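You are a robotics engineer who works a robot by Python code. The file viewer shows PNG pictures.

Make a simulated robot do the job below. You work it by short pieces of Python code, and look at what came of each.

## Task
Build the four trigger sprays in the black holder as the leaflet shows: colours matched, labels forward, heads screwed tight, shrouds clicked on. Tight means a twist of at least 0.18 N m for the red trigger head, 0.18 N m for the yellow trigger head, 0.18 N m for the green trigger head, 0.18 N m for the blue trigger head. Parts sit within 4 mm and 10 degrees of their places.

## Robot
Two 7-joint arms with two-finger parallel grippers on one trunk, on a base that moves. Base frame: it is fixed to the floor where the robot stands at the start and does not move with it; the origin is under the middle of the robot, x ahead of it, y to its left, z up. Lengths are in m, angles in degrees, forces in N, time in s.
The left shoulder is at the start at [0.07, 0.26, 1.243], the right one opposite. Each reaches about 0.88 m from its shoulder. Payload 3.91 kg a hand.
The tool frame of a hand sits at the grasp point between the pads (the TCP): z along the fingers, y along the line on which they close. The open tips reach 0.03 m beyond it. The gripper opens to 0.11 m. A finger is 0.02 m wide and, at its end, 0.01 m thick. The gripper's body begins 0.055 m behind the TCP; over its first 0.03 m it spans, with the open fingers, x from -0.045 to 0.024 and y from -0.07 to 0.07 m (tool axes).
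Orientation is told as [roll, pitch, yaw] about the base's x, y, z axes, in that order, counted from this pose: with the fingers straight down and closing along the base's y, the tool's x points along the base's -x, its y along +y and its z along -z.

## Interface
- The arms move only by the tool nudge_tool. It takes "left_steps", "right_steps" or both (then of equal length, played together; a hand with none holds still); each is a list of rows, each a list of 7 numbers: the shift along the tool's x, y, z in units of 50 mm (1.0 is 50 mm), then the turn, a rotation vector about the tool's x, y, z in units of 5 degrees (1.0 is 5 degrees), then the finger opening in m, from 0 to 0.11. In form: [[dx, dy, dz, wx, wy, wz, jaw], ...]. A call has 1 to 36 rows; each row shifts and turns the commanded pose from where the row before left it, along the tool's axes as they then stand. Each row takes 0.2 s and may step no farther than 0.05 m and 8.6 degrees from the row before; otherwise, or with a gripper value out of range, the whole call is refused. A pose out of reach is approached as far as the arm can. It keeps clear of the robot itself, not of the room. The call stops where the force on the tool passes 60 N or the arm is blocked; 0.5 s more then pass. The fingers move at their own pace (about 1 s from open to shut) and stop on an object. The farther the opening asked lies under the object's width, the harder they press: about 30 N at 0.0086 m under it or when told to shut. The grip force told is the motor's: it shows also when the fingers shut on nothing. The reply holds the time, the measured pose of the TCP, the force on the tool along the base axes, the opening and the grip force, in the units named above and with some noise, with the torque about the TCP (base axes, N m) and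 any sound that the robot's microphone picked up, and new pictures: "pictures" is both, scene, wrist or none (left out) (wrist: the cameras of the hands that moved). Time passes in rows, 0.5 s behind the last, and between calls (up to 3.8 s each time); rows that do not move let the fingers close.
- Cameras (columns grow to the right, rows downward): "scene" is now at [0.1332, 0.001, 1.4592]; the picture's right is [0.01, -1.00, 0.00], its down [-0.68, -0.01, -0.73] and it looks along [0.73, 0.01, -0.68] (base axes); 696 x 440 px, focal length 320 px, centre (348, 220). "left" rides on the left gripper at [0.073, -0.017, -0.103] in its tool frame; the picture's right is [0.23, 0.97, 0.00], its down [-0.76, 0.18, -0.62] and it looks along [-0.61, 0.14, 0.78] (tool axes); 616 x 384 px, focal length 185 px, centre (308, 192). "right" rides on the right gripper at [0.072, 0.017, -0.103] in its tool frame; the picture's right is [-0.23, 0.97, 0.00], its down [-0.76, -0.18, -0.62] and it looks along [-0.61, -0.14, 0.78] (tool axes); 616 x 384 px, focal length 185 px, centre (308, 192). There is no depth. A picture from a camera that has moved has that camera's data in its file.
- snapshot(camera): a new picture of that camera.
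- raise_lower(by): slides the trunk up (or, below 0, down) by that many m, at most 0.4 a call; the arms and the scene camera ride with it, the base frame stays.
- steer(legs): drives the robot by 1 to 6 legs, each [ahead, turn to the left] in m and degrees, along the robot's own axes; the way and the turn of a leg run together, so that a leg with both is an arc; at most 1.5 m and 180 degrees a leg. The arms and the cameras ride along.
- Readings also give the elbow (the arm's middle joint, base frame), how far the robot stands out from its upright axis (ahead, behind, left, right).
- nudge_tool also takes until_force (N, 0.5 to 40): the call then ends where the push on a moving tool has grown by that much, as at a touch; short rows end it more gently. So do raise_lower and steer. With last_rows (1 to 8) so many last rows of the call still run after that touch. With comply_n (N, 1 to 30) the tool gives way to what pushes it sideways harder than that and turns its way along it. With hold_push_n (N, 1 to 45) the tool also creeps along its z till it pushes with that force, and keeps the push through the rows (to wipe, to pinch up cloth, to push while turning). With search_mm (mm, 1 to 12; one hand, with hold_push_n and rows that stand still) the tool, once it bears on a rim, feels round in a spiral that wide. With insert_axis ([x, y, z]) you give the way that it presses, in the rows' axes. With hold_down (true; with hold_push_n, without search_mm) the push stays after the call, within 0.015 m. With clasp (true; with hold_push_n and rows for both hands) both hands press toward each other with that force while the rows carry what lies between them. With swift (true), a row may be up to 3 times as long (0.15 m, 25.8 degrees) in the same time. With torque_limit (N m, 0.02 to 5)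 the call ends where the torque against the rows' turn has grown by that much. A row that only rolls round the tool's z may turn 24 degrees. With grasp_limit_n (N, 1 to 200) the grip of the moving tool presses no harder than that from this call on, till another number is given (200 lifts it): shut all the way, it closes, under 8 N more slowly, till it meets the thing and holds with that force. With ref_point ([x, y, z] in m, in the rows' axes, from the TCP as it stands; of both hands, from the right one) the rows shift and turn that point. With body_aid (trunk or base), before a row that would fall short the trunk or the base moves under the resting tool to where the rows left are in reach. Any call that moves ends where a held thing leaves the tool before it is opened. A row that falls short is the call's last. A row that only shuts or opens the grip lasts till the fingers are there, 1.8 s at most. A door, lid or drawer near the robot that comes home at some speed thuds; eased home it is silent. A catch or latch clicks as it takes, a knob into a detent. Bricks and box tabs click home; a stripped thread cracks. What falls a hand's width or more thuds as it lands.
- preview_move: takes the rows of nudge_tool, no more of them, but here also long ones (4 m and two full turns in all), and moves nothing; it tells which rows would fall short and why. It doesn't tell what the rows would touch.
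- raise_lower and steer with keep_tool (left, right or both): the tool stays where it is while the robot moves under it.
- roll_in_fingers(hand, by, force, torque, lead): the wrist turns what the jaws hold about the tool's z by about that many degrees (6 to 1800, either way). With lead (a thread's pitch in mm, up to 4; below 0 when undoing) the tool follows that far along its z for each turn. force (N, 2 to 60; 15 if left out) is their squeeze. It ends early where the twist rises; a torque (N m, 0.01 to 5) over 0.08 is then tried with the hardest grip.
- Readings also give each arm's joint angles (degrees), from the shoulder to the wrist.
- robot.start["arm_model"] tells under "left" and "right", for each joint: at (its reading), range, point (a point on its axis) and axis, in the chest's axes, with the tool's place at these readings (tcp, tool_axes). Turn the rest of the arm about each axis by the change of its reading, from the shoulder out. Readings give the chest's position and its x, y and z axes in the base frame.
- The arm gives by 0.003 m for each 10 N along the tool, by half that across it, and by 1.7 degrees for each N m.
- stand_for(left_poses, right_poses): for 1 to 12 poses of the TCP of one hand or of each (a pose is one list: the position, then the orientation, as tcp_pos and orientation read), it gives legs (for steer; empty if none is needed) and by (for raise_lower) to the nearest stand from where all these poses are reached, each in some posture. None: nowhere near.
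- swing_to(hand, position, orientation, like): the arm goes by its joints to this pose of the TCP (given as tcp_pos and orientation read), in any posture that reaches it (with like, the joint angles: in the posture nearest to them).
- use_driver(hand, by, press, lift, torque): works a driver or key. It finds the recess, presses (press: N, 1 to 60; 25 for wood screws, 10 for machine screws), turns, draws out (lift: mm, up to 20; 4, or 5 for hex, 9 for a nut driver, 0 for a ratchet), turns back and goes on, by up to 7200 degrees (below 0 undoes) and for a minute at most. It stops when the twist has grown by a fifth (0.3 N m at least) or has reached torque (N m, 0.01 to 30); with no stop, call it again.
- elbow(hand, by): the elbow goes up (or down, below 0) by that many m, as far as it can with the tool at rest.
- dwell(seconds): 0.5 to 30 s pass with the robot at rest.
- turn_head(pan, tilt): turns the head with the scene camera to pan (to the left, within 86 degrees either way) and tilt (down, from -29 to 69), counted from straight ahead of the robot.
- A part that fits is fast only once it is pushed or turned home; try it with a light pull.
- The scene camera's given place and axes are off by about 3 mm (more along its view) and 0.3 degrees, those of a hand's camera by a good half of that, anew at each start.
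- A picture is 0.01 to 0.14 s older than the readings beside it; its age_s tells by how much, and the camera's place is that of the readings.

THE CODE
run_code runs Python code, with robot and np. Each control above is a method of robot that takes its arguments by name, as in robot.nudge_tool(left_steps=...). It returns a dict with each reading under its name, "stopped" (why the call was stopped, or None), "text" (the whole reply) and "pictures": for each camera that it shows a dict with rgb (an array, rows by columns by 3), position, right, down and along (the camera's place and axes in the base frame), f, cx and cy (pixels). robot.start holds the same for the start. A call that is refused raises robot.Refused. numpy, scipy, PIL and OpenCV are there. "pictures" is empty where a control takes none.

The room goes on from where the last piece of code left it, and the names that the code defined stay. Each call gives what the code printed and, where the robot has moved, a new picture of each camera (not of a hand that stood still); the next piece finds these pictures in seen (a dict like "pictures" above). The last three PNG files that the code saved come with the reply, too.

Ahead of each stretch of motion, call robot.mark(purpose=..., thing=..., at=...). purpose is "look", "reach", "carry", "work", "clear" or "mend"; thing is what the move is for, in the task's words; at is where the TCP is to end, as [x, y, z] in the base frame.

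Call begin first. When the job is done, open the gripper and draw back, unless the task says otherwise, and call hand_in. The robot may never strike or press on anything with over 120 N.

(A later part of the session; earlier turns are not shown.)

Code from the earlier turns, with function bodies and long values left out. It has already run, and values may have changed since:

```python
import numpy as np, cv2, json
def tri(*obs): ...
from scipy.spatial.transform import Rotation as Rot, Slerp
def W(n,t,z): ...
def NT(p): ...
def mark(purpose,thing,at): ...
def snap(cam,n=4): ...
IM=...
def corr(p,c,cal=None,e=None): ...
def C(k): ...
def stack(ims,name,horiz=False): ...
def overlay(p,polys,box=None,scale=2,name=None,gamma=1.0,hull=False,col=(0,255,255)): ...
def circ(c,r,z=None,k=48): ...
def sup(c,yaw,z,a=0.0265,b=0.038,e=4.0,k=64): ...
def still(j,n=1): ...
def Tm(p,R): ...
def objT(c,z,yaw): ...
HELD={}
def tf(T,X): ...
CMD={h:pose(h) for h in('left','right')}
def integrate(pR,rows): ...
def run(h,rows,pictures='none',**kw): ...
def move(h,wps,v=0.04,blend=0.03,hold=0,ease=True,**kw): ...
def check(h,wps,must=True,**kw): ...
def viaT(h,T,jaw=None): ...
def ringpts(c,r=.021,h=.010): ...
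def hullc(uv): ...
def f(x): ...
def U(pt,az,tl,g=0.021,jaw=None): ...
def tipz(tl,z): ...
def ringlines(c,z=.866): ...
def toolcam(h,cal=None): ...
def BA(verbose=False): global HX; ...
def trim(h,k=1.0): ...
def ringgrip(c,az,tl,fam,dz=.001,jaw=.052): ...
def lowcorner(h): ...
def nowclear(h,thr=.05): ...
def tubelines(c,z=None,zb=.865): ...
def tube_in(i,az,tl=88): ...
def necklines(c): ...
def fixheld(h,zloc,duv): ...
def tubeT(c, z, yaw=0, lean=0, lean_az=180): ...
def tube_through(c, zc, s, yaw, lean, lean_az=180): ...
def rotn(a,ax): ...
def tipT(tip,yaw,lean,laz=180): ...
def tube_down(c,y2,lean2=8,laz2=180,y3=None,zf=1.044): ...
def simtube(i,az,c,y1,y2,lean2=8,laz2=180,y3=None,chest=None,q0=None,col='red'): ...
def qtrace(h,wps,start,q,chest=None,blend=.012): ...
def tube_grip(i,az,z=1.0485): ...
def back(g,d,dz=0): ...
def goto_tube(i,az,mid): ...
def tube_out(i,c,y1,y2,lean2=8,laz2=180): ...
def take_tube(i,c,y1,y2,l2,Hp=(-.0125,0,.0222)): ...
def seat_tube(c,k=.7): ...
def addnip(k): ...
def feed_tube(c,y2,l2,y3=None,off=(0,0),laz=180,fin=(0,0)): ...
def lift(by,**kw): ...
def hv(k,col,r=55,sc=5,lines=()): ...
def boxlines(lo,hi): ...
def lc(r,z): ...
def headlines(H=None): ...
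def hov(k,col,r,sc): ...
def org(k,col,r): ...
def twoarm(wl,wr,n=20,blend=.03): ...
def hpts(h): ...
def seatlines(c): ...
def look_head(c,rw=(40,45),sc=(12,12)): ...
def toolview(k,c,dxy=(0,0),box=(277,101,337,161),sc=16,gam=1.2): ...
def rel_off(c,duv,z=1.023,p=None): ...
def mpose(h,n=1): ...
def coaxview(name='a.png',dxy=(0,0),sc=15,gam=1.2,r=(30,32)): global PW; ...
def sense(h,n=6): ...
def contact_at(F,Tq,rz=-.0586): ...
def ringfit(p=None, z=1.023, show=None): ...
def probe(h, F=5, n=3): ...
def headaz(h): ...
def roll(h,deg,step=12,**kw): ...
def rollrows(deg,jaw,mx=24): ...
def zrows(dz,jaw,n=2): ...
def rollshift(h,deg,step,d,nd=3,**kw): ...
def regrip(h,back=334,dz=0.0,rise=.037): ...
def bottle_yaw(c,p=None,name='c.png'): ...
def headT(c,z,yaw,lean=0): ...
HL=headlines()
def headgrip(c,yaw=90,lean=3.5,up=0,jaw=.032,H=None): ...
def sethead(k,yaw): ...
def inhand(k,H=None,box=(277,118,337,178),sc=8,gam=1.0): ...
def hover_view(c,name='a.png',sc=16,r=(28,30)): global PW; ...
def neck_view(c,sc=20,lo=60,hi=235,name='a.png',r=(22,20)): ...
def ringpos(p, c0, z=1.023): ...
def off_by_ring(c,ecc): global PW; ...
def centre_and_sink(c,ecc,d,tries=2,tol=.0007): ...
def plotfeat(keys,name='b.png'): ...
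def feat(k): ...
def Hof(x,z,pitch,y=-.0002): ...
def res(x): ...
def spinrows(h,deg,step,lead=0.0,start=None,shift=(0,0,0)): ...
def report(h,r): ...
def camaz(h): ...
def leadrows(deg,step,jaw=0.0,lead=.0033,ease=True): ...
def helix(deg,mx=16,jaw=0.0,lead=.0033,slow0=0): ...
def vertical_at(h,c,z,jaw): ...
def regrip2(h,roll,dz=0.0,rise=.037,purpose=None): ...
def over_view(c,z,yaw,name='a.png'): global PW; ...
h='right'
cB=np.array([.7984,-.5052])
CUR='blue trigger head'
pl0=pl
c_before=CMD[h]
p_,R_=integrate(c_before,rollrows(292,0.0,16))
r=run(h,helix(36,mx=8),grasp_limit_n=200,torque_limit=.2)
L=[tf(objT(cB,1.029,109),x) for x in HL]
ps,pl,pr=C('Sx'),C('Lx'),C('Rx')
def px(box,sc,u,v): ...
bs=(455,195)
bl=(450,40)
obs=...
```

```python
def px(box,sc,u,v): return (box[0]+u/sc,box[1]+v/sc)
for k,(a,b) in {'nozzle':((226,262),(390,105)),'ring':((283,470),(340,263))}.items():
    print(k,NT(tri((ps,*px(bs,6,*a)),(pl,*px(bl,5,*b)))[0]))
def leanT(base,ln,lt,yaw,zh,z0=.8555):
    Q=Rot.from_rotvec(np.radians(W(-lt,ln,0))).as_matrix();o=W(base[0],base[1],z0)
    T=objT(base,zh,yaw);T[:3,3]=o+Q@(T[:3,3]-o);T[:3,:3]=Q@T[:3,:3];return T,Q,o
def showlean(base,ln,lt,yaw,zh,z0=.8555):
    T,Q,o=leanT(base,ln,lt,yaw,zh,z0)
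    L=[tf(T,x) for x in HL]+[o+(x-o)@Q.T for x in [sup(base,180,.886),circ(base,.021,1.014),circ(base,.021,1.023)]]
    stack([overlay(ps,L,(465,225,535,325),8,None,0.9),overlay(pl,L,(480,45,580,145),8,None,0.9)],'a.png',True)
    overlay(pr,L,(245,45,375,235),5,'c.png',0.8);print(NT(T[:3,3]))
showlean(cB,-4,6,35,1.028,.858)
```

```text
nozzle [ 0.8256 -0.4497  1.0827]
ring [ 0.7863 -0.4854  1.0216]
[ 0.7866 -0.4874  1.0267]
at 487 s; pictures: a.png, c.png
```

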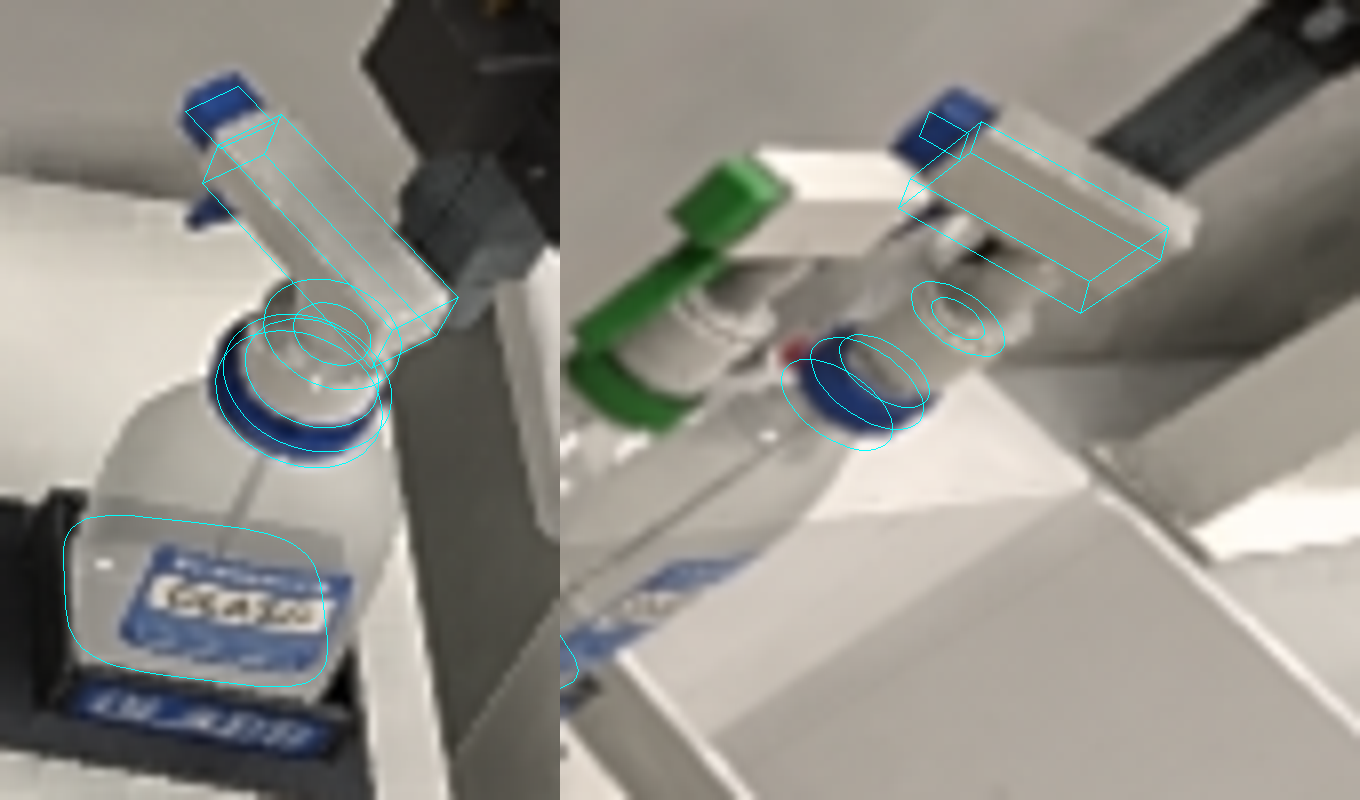

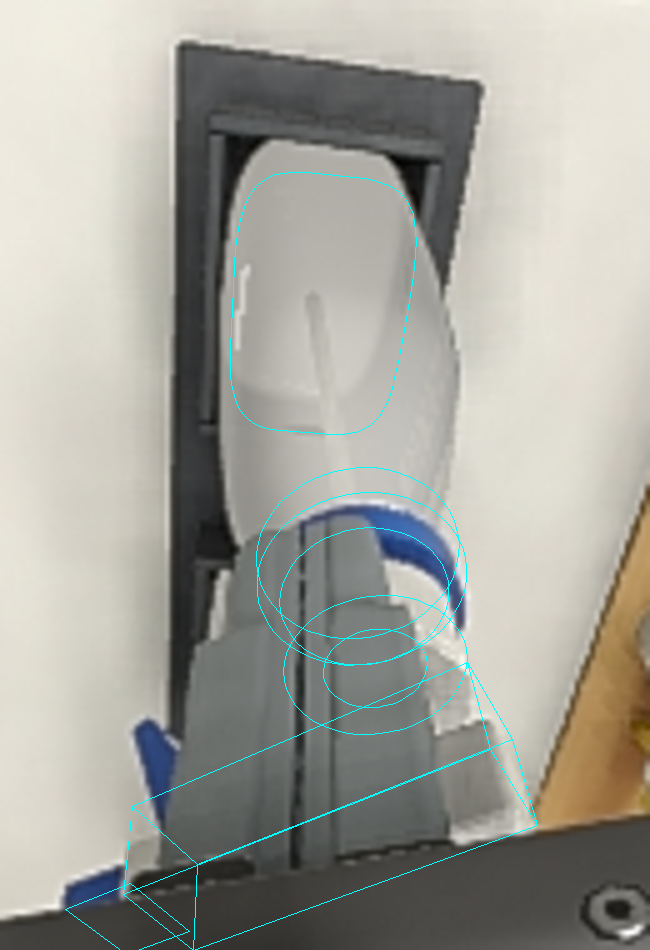

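```python
p0,R0=CMD[h]
wps=[(p0+W(.016,-.027,.008),R0,0.0),(p0+W(.016,-.027,.047),R0,0.0)]
check(h,wps,skip=('top_blue',),blend=.008)
mark('mend','blue bottle',wps[-1][0])
r=move(h,wps[:1],v=.005)
r=move(h,wps[1:],v=.02)
ps=corr(snap('scene',6),'scene');pl=corr(snap('left',6),'left');pr=corr(snap(h,6),h)
showlean(cB,0,0,33,1.029)
```

```text
near: {'rng_blue': (29, 'f1', 0.0), 'bot_blue': (11, 'f1', 0.0)} ikerr 0.0 q [ 106.   42. -121.   96.  -69.   10.   41.]
   every row is in reach
t 488.6 stopped: None
  right [ 0.8143 -0.5309  1.0907] F [-0.1 -0.7  0.4] T [0.02 0.   0.03] gap 0.0001 gf 0.1 q [101.0, 41.8, -121.3, 93.9, -65.4, 6.6, 39.9]
   right joints allow a turn about the tool's z of : [130.0, -220.0]
  actual-cmd right [-2.1  0.7 -1.2] [ 0.12 -0.1  -0.03]
t 489.6 stopped: None
  right [ 0.8157 -0.5321  1.1279] F [-0.2 -0.6  0.8] T [ 0.01  0.02 -0.01] gap 0.0001 gf 0.0 q [105.8, 42.1, -121.0, 95.5, -68.5, 9.7, 40.7]
   right joints allow a turn about the tool's z of : [130.0, -220.0]
  actual-cmd right [-0.5  0.2 -0.2] [ 0.09 -0.13 -0.05]
[ 0.7984 -0.5052  1.029 ]
at 490 s; pictures: scene, right, a.png, c.png
```

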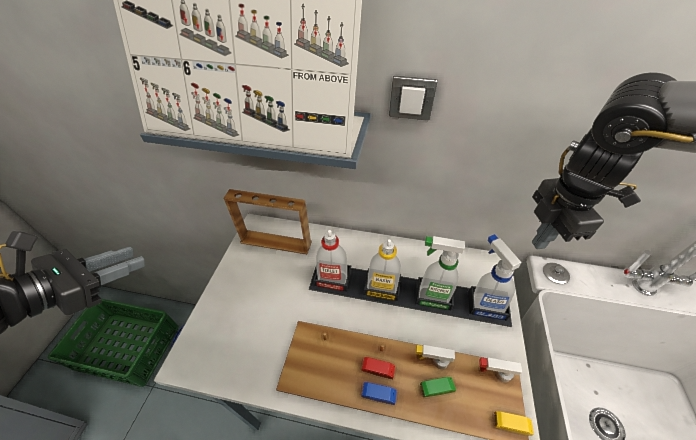

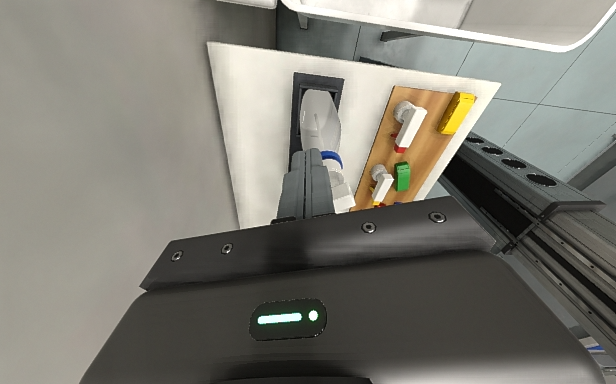

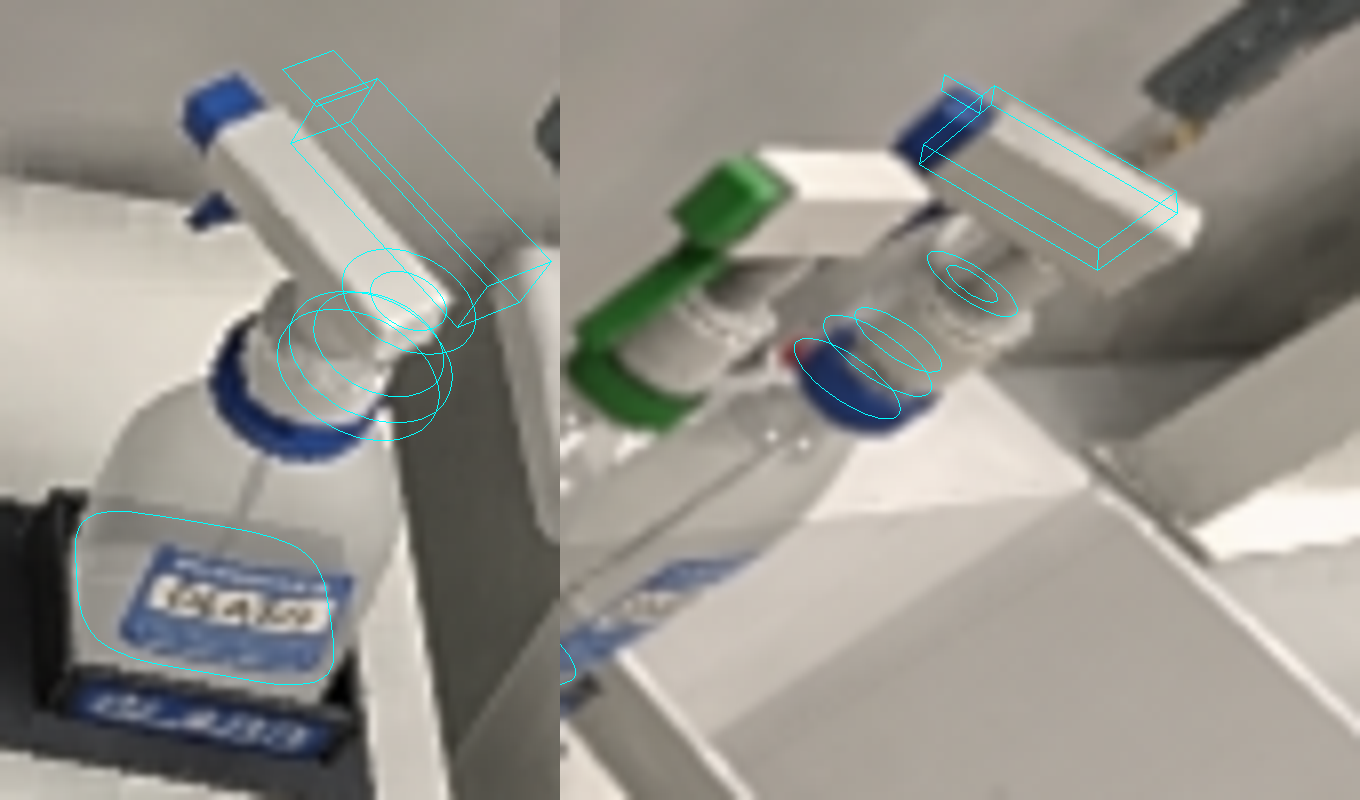

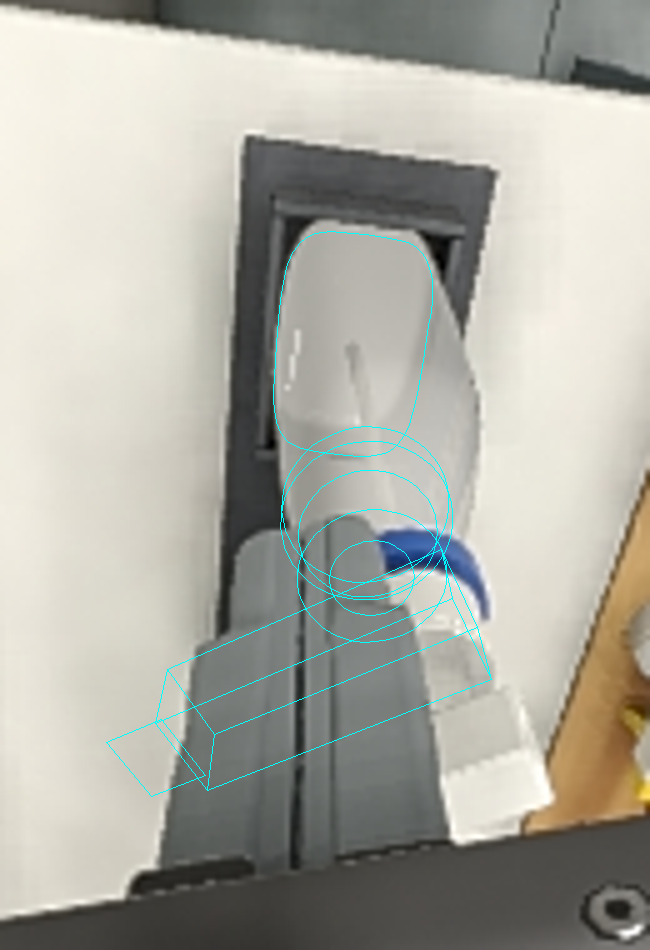

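```python
showlean(cB,-4.1,6.4,34,1.031,.858)
Tb,Q,o=leanT(cB,-4.1,6.4,34,1.031,.858)
HN=Tm(np.array([0,0,.0565]),np.diag([1.,-1,-1]))
Tg=Tb@np.linalg.inv(HN);gp,gR=Tg[:3,3],Tg[:3,:3]
hv_=(gp-gR[:,2]*.045,gR,.05)
print(NT(gp),NT(hv_[0]),NT(CMD[h][0]))
mid=((CMD[h][0]+hv_[0])/2+[0,0,.006],Rot.from_matrix([CMD[h][1],gR]).mean().as_matrix(),.04)
q=check(h,[mid,hv_],skip=('top_blue',))
mark('mend','blue bottle',gp)
r=move(h,[mid,hv_],v=.03)
pr=corr(snap(h,6),h);IM['Rx2']=(snap(h,6),h)
overlay(pr,[tf(Tb,x) for x in HL],(255,55,365,205),7,'c.png',1.0)
```

```text
[ 0.7861 -0.4859  1.0295]
[ 0.782  -0.4796  1.0855] [ 0.7788 -0.4746  1.1301] [ 0.8144 -0.5322  1.1286]
 near: {} ikerr 0.0 q [ 112.   31. -130.  109.  -64.    4.  -43.]
   every row is in reach
t 494.2 stopped: None
  right [ 0.7789 -0.4757  1.1308] F [-0.6 -0.9  0.6] T [-0.02  0.02  0.  ] gap 0.0499 gf 0.1 q [110.2, 32.9, -126.4, 108.8, -66.5, 3.1, -43.9]
   right joints allow a turn about the tool's z of : [220.0, -130.0]
  actual-cmd right [-1.9 -0.8  1. ] [ 0.37 -0.21  0.11]
at 494 s; pictures: scene, right, a.png, c.png
```

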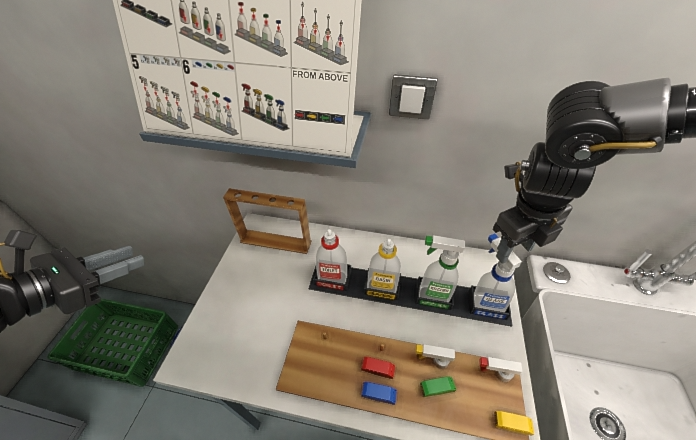

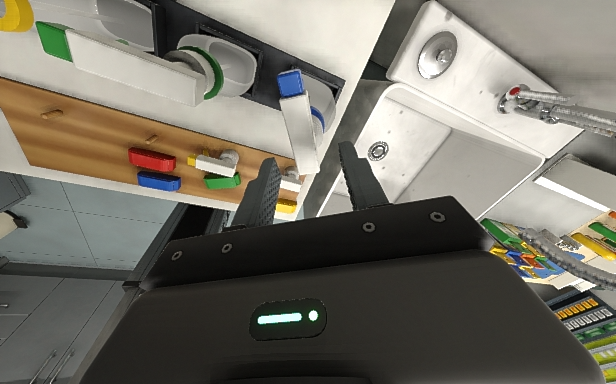

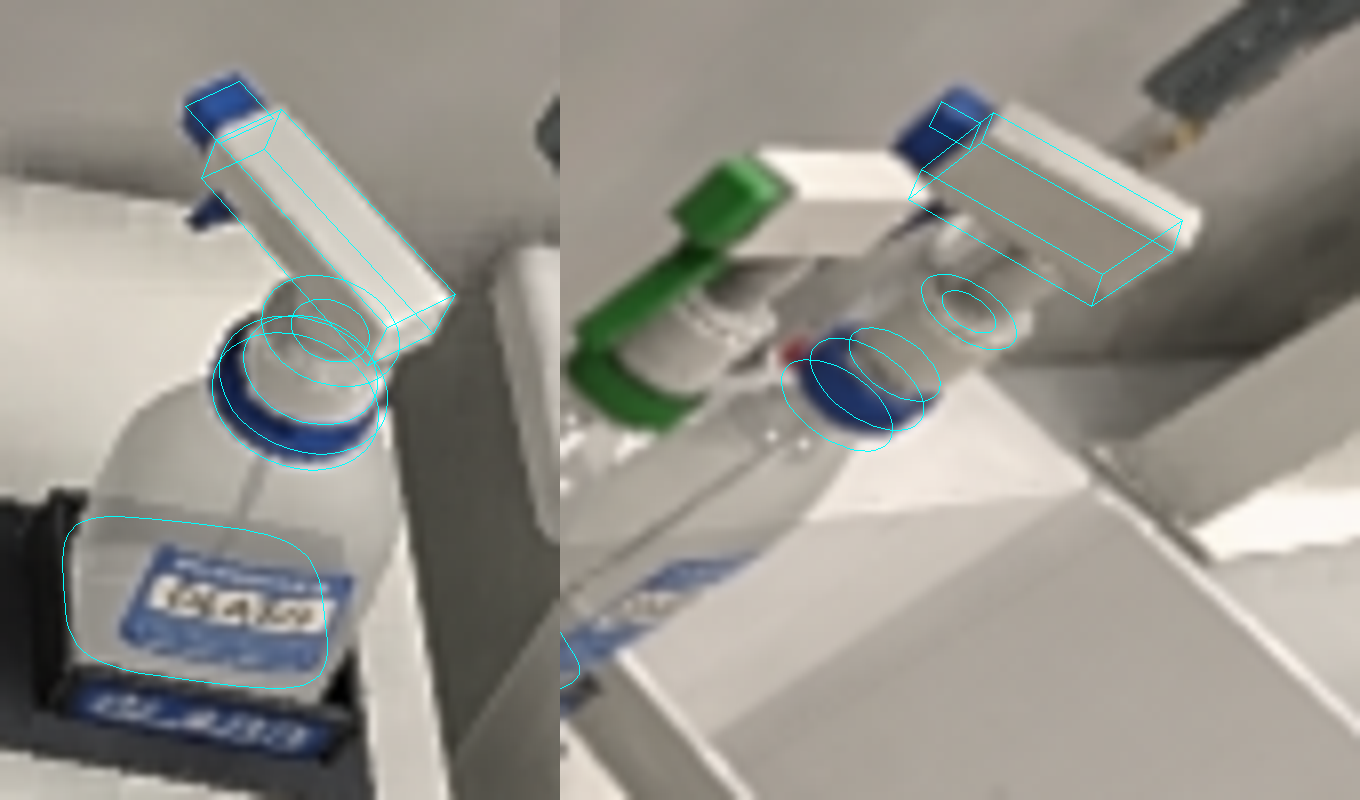

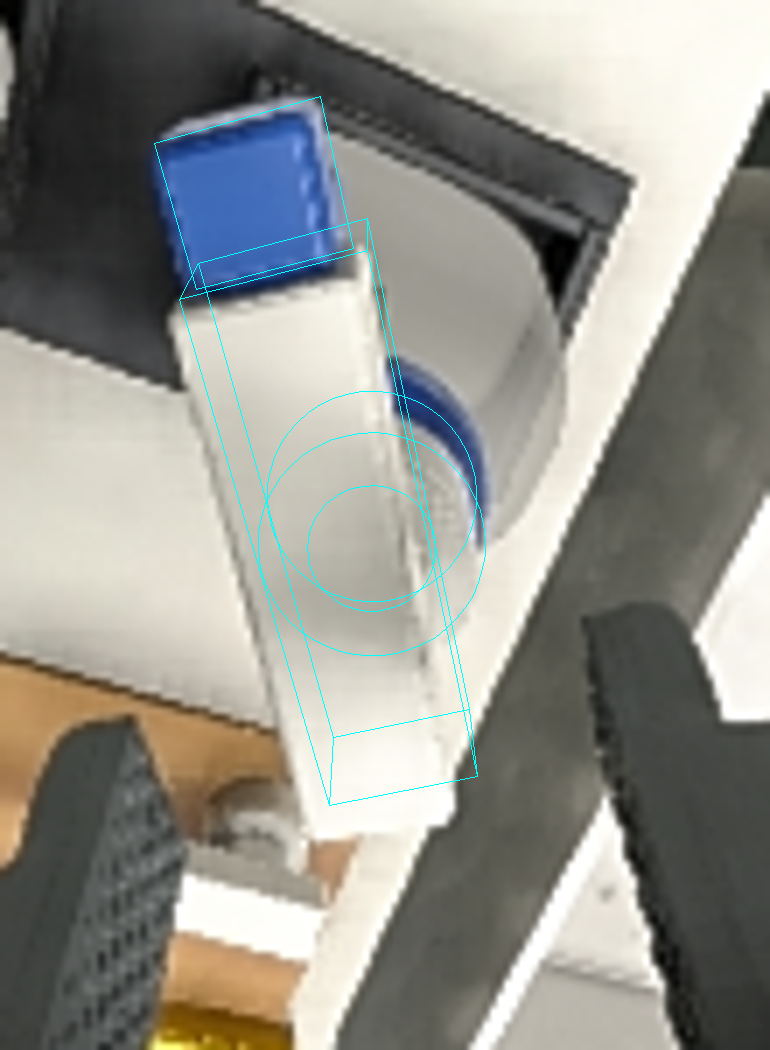

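```python
Tb,Q,o=leanT(cB,-4.7,7.2,32,1.033,.858)
overlay(pr,[tf(Tb,x) for x in HL],(255,55,365,205),7,'a.png',1.0)
Tg=Tb@np.linalg.inv(HN);gp,gR=Tg[:3,3],Tg[:3,:3]
r=move(h,[(gp-gR[:,2]*.03,gR,.046),(gp,gR,.046)],v=.012,blend=.008,until_force=4)
assert not r['stopped']
r=run(h,still(0.0,1),grasp_limit_n=14)
pr=corr(snap(h,6),h)
overlay(pr,[tf(Tb,x) for x in HL],(255,75,365,225),7,'c.png',1.0)
```

```text
t 496.6 stopped: None
  right [ 0.7792 -0.475   1.0863] F [-0.7 -0.4  0.8] T [-0.   -0.04  0.  ] gap 0.0459 gf 0.1 q [103.0, 32.7, -124.1, 106.0, -67.3, -2.5, -43.0]
   right joints allow a turn about the tool's z of : [220.0, -130.0]
  actual-cmd right [-0.7  2.3  0.3] [ 0.22 -0.03 -0.02]
t 498.5 stopped: None
  right [ 0.7794 -0.4754  1.0865] F [0.7 0.1 0.2] T [-0.05  0.03  0.05] gap 0.0196 gf 11.6 q [103.0, 32.7, -124.1, 106.1, -67.4, -2.7, -43.0]
   right_mean force : [0.21, -0.18, 0.17]
   right joints allow a turn about the tool's z of : [220.0, -130.0]
  actual-cmd right [ 0.4 -0.   1.6] [ 0.15 -0.14  0.01]
at 499 s; pictures: scene, right, a.png, c.png
```

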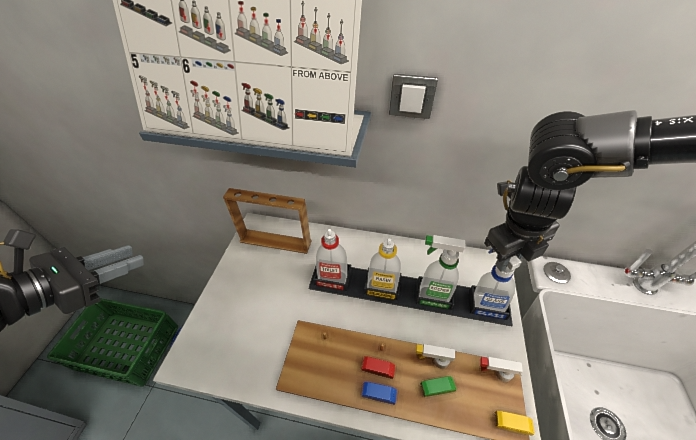

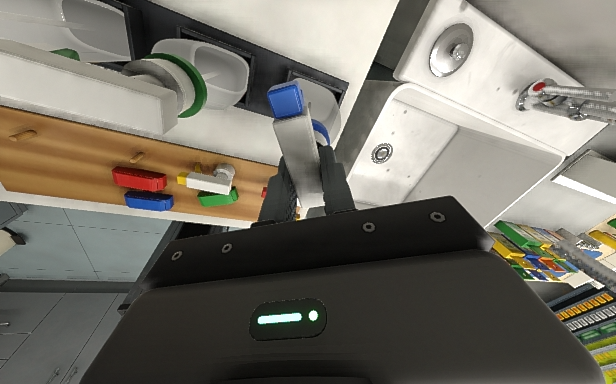

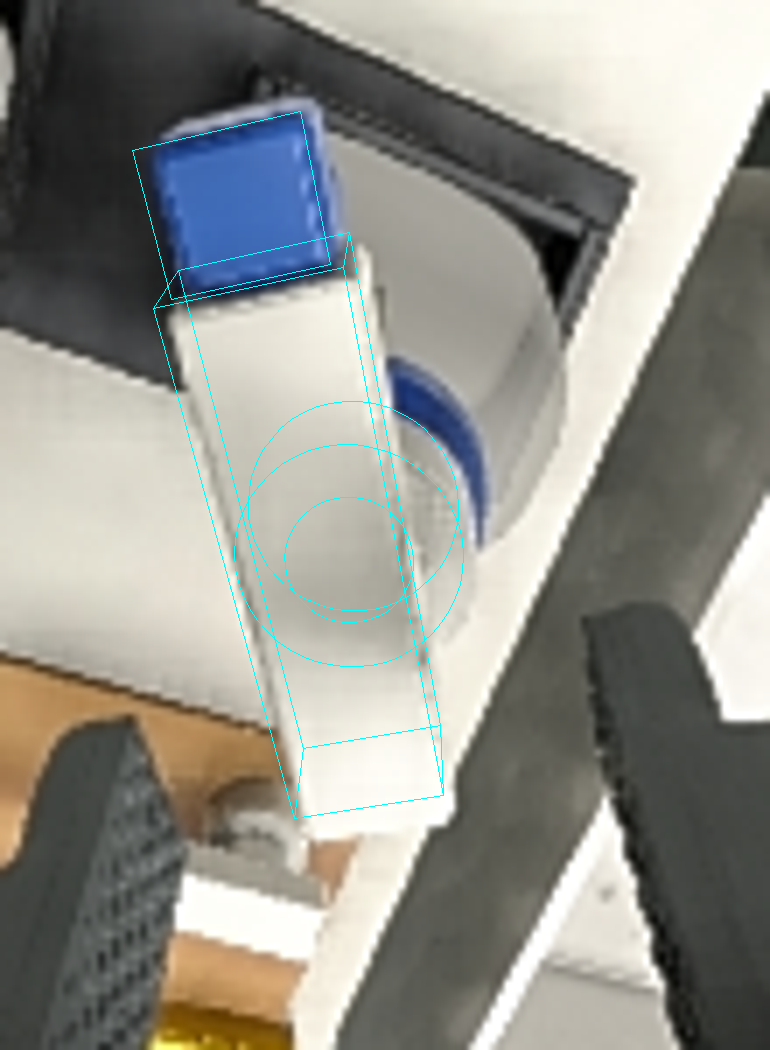

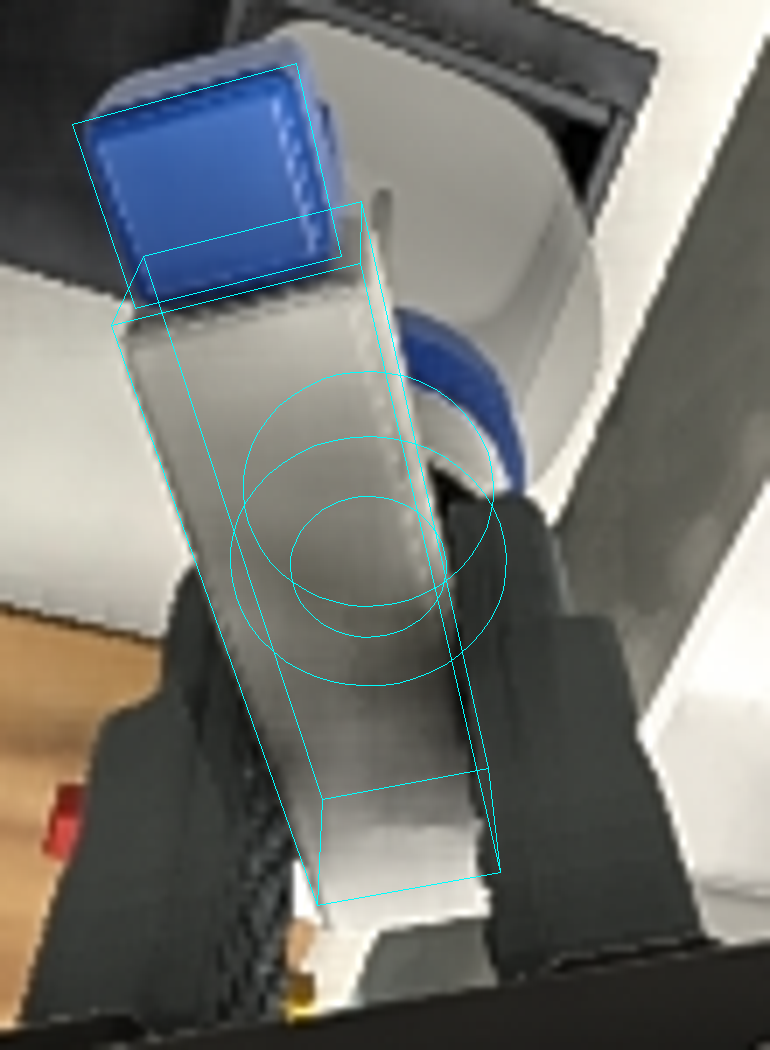

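```python
HELD[h]=HN.copy()
wps=[viaT(h,leanT(cB,-4.7*s,7.2*s,32,1.0305+.0025*s,.858)[0],0.0) for s in (.66,.33,0)]
mark('mend','blue bottle',wps[-1][0])
r=move(h,wps,v=.004,blend=.003,grasp_limit_n=200,until_force=8);report(h,r)
if not r['stopped']:
    r=run(h,zrows(.006,0.0,3),until_force=3);report(h,r)
ps=corr(snap('scene',6),'scene');pl=corr(snap('left',6),'left');pr=corr(snap(h,6),h)
showlean(cB,0,0,32,1.028)
```

```text
t 501.7 stopped: None
  right [ 0.7982 -0.5047  1.0866] F [-0.4 -0.5 -0.5] T [0.06 0.06 0.01] gap 0.0192 gf 29.3 q [102.7, 39.2, -123.4, 98.5, -63.5, 6.2, -56.1]
   right joints allow a turn about the tool's z of : [230.0, -120.0]
  actual-cmd right [1.2 0.5 1.9] [ 0.16 -0.06 -0.02]
nozzle az 32.0 head [ 0.7997 -0.5045  1.0324] tcp z 1.0866 Tz 0.01
t 503.0 stopped: stopped in row 3 (right hand): the force on the tool changed by as much as was asked; the commanded pose now lies on the row's line, as far along as the tool got
  right [ 0.7977 -0.5049  1.0833] F [ 0.3 -0.8  0.4] T [ 0.01 -0.01 -0.01] gap 0.0192 gf 30.3 q [102.1, 39.3, -123.4, 98.3, -63.2, 5.7, -56.3]
   right joints allow a turn about the tool's z of : [230.0, -120.0]
   stopped in row 3 (right hand) : the force on the tool changed by as much as was asked; the commanded pose now lies on the row's line, as far along as the tool got
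  (on the line) actual-cmd right [ 0.8  0.5 -0. ] [ 0.2  -0.05  0.1 ]
nozzle az 32.1 head [ 0.7993 -0.5045  1.0272] tcp z 1.0833 Tz -0.01
[ 0.7984 -0.5052  1.028 ]
at 503 s; pictures: scene, right, a.png, c.png
```

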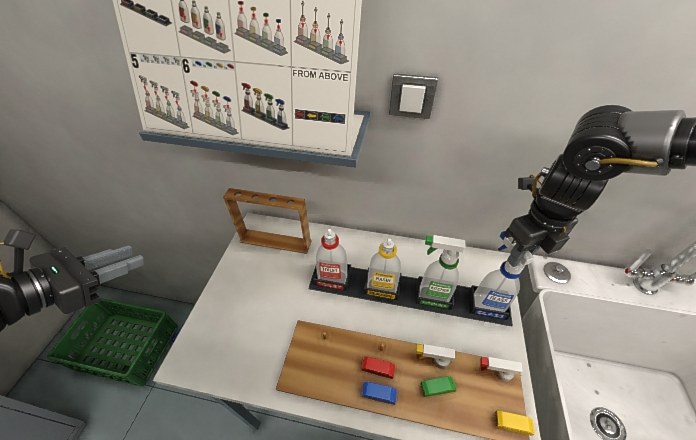

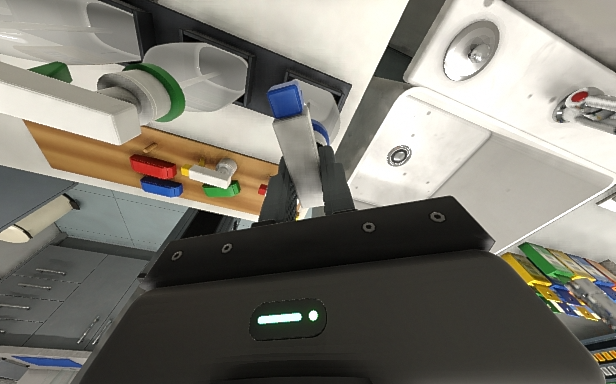

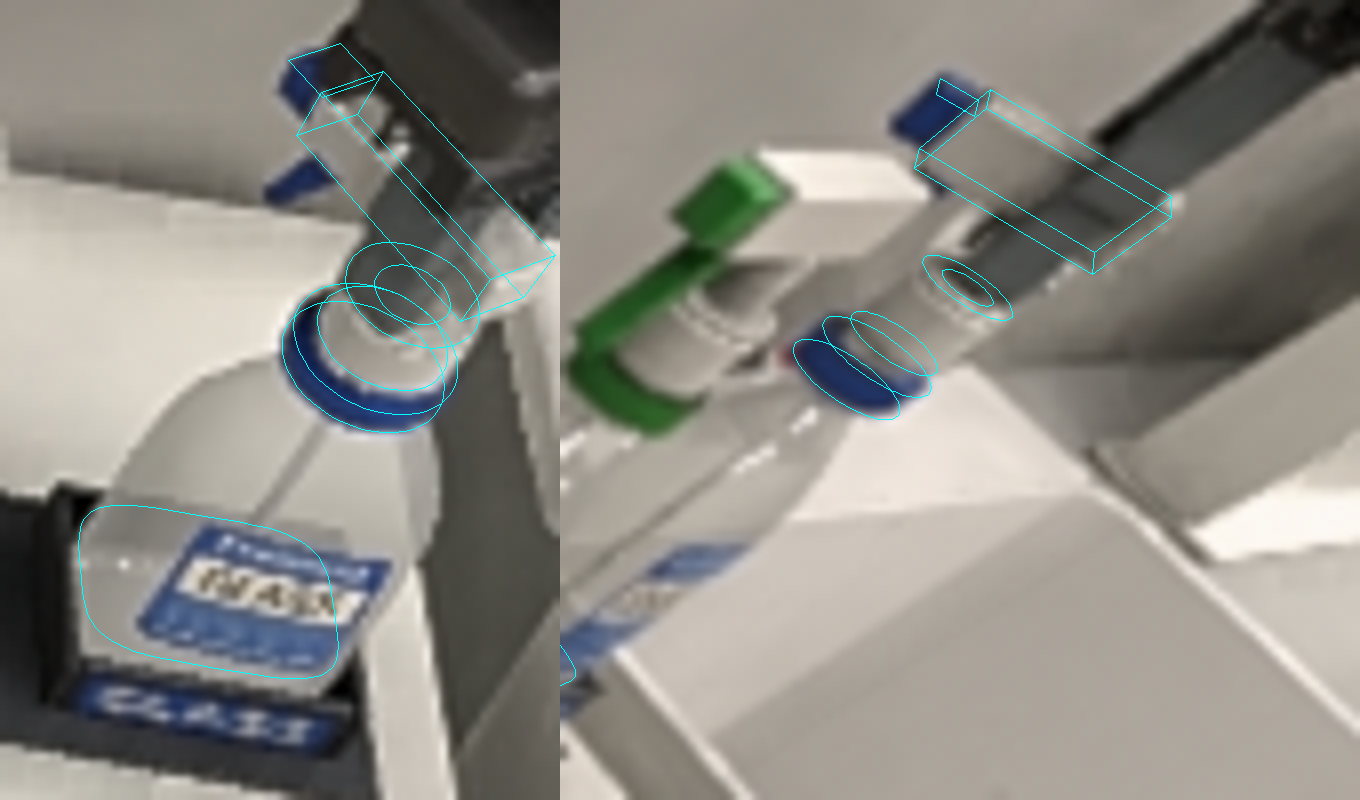

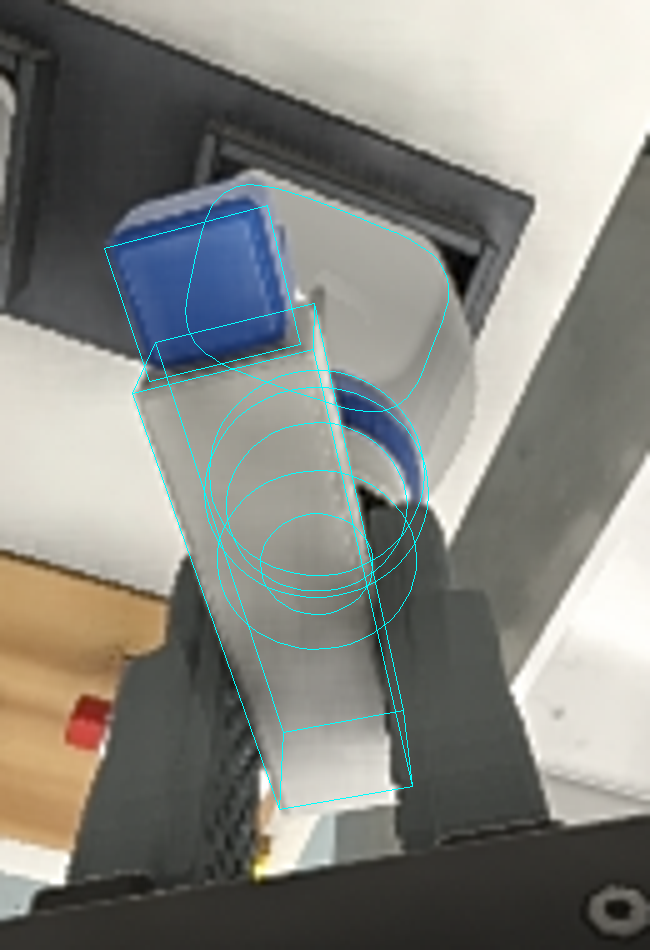

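```python
def regrip3(h,roll,dz=0.0,rise=.046,jaw=.046):
    rows=still(jaw,1)+zrows(-rise,jaw)+rollrows(roll,jaw)+zrows(rise-.012,jaw,2)
    t=robot.preview_move(**{h+'_steps':rows})['text'];assert t.startswith('every'),t
    mark('reach',CUR,CMD[h][0])
    r=run(h,rows+zrows(.012+dz,jaw,1));assert not r['stopped'] and np.linalg.norm(r[h+'_contact_force'])<3.5,r[h+'_contact_force']
    mark('work',CUR,CMD[h][0])
    r=run(h,still(0.0,1),grasp_limit_n=14);assert .018<r[h+'_finger_gap']<.0215,r[h+'_finger_gap'];return r
mark('work',CUR,CMD[h][0])
r=run(h,helix(222),swift=True,grasp_limit_n=200,torque_limit=.12);report(h,r);print(camaz(h))
over_view(cB,1.0255,camaz(h),'a.png')
```

```text
t 506.6 stopped: None
  right [ 0.7989 -0.5045  1.0824] F [-1.1 -1.3 -0.1] T [-0.23  0.17  0.04] gap 0.0192 gf 29.6 q [94.2, 41.6, -109.9, 96.5, -72.9, 1.2, 162.8]
   right joints allow a turn about the tool's z of : [10.0, -340.0]
  actual-cmd right [-0.6  0.2  1.9] [-0.01  0.07 -0.12]
nozzle az 169.9 head [ 0.7977 -0.505   1.027 ] tcp z 1.0824 Tz 0.04
170.0
tcp [ 0.7978 -0.505   1.0835] axis [0.0013 0.0002 1.    ] cmd [ 0.7984 -0.5052  1.0817]
at 507 s; pictures: scene, right, a.png
```

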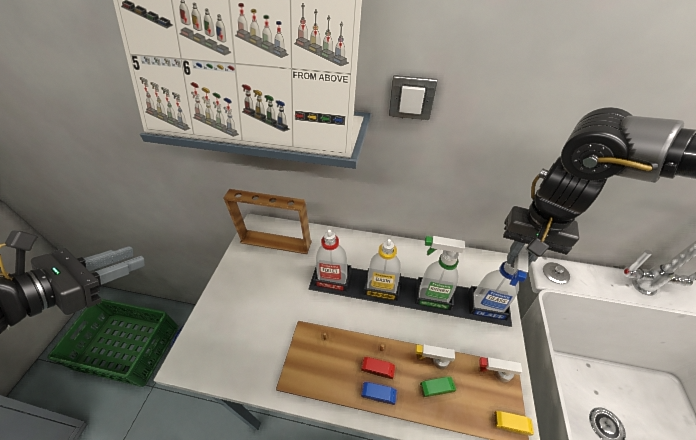

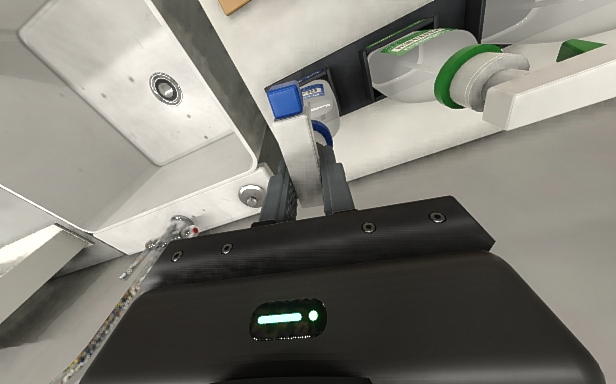

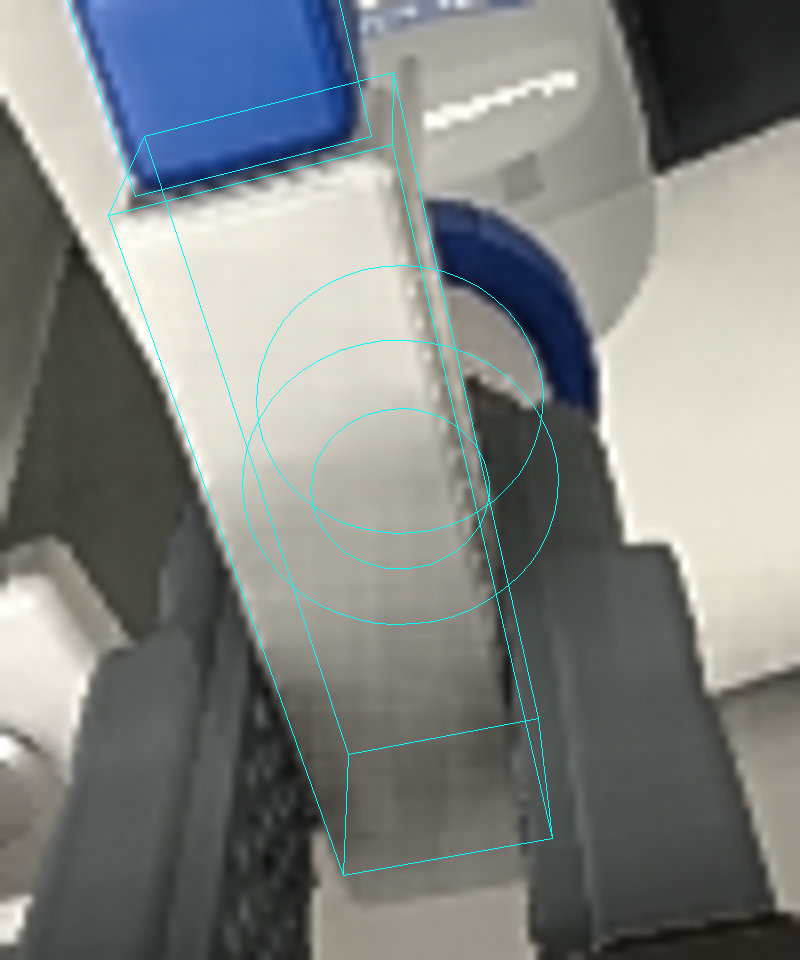

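```python
mark('reach',CUR,CMD[h][0])
r=run(h,still(.046,1)+zrows(-.046,.046)+rollrows(-180,.046));print(camaz(h))
over_view(cB,1.0255,170,'a.png')
```

```text
t 510.1 stopped: None
  right [ 0.7982 -0.5045  1.1264] F [-0.2 -0.4 -0.1] T [ 0.02  0.02 -0.01] gap 0.0464 gf 0.1 q [108.2, 39.4, -124.5, 100.7, -65.1, 9.8, -12.8]
   right joints allow a turn about the tool's z of : [190.0, -160.0]
  actual-cmd right [0.2 0.2 0.8] [ 0.24 -0.16  0.01]
-10.00000000000001
tcp [ 0.7986 -0.505   1.1284] axis [-0.0027 -0.0041  1.    ] cmd [ 0.7984 -0.5052  1.1277]
at 510 s; pictures: scene, right, a.png
```

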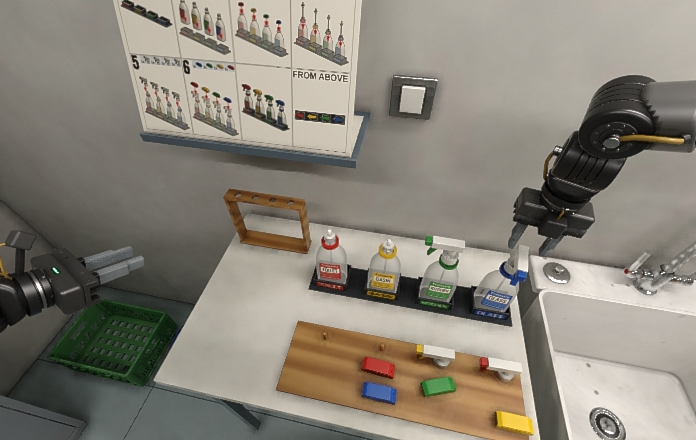

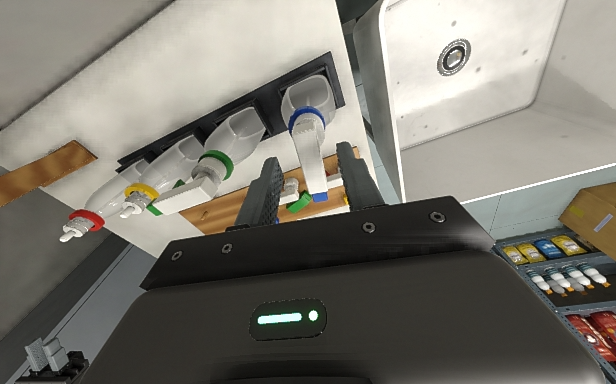

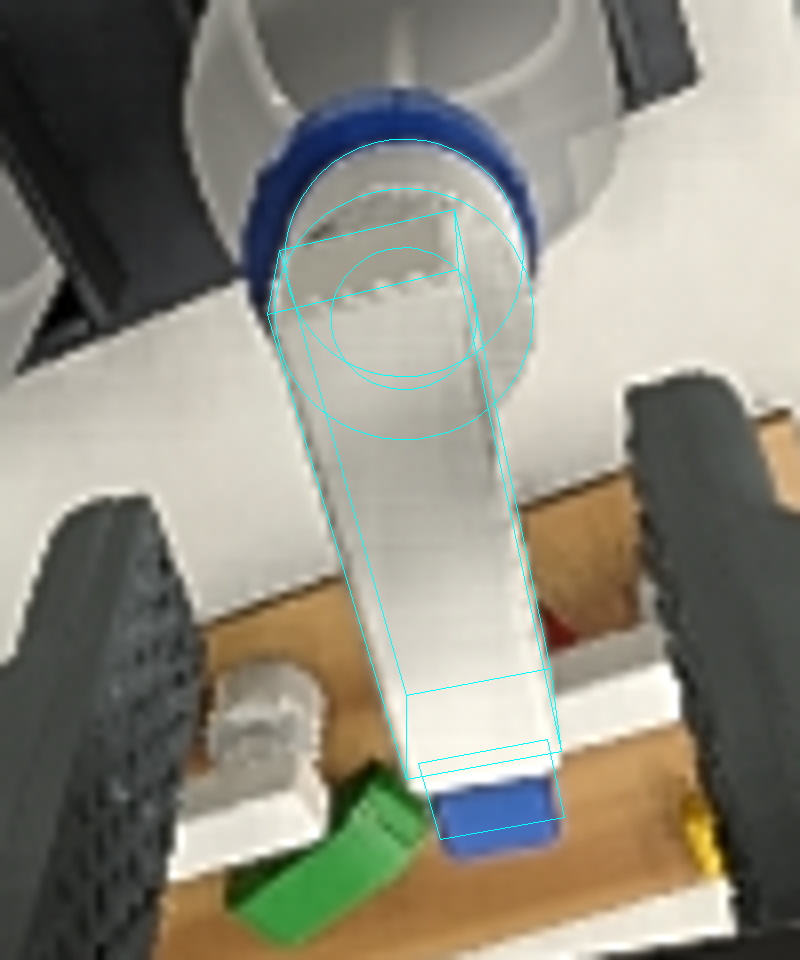

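```python
r=run(h,zrows(.046,.046,3));assert not r['stopped'] and np.linalg.norm(r[h+'_contact_force'])<3.5
mark('work',CUR,CMD[h][0])
r=run(h,still(0.0,1),grasp_limit_n=14);assert .018<r[h+'_finger_gap']<.0215
HELD[h]=Hof(0,.0565,0)
r=run(h,helix(52,mx=8.4)+leadrows(36,2.0),grasp_limit_n=200,torque_limit=.24);report(h,r);print(camaz(h))
```

```text
t 511.2 stopped: None
  right [ 0.7995 -0.5033  1.0814] F [0.4 0.1 0.1] T [ 0.01 -0.   -0.03] gap 0.0464 gf 0.0 q [102.4, 38.6, -125.0, 98.1, -61.7, 6.0, -13.7]
   right joints allow a turn about the tool's z of : [190.0, -160.0]
  actual-cmd right [0.6 1.  1.2] [ 0.12 -0.1  -0.18]
t 513.1 stopped: None
  right [ 0.7997 -0.5033  1.0819] F [-0.8  0.   0.3] T [-0.04  0.    0.  ] gap 0.0197 gf 11.5 q [102.4, 38.6, -124.9, 98.0, -61.8, 6.1, -13.8]
   right_mean force : [-0.1, -0.21, 0.09]
   right joints allow a turn about the tool's z of : [190.0, -160.0]
  actual-cmd right [0.8 1.1 1.7] [ 0.08 -0.07 -0.19]
t 518.8 stopped: None
  right [ 0.7983 -0.5039  1.0811] F [-0.  -0.4  1.3] T [-0.1  -0.05  0.13] gap 0.0191 gf 29.8 q [96.6, 41.0, -114.1, 97.4, -69.8, 2.1, 71.6]
   right joints allow a turn about the tool's z of : [100.0, -250.0]
  actual-cmd right [-0.2  0.5  0.7] [-0.24 -0.26  0.03]
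nozzle az 82.0 head [ 0.7986 -0.505   1.025 ] tcp z 1.0811 Tz 0.13
-98.00000000000001
at 519 s; pictures: scene, right
```

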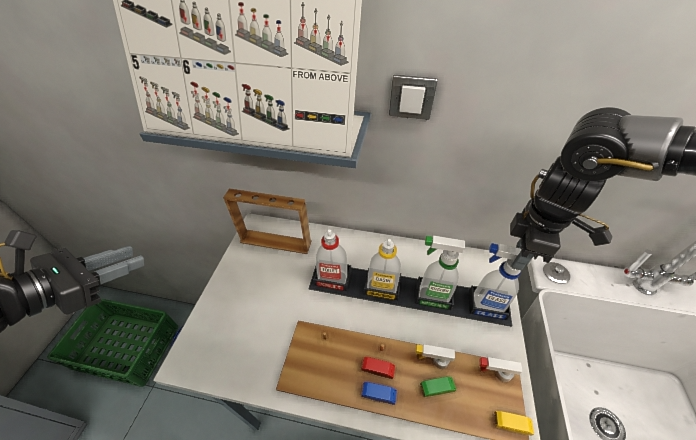

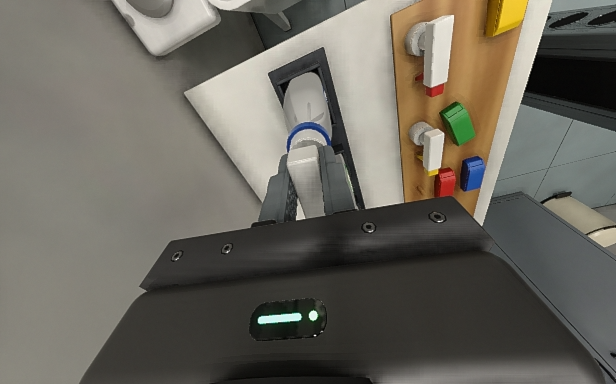

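```python
r=run(h,leadrows(5,1.0),torque_limit=.13);report(h,r);print(camaz(h))
p=corr(snap(h,6),h)
ims=[]
for yw in (175,170):
    L=[sup(cB,yw,z) for z in (.886,.95,)]
    ims.append(overlay(p,L,(262,60,352,140),8,None,0.8))
stack(ims,'a.png',True)
```

```text
t 520.2 stopped: None
  right [ 0.7985 -0.5043  1.081 ] F [ 0.8 -0.8 -0.6] T [-0.18 -0.03  0.14] gap 0.0191 gf 29.5 q [96.2, 41.3, -113.3, 97.2, -70.3, 2.0, 76.4]
   right joints allow a turn about the tool's z of : [100.0, -250.0]
  actual-cmd right [ 0.3 -0.1  0.2] [-0.16 -0.26  0.1 ]
nozzle az 77.1 head [ 0.7991 -0.5055  1.0245] tcp z 1.081 Tz 0.14
-103.00000000000001
at 520 s; pictures: scene, right, a.png
```

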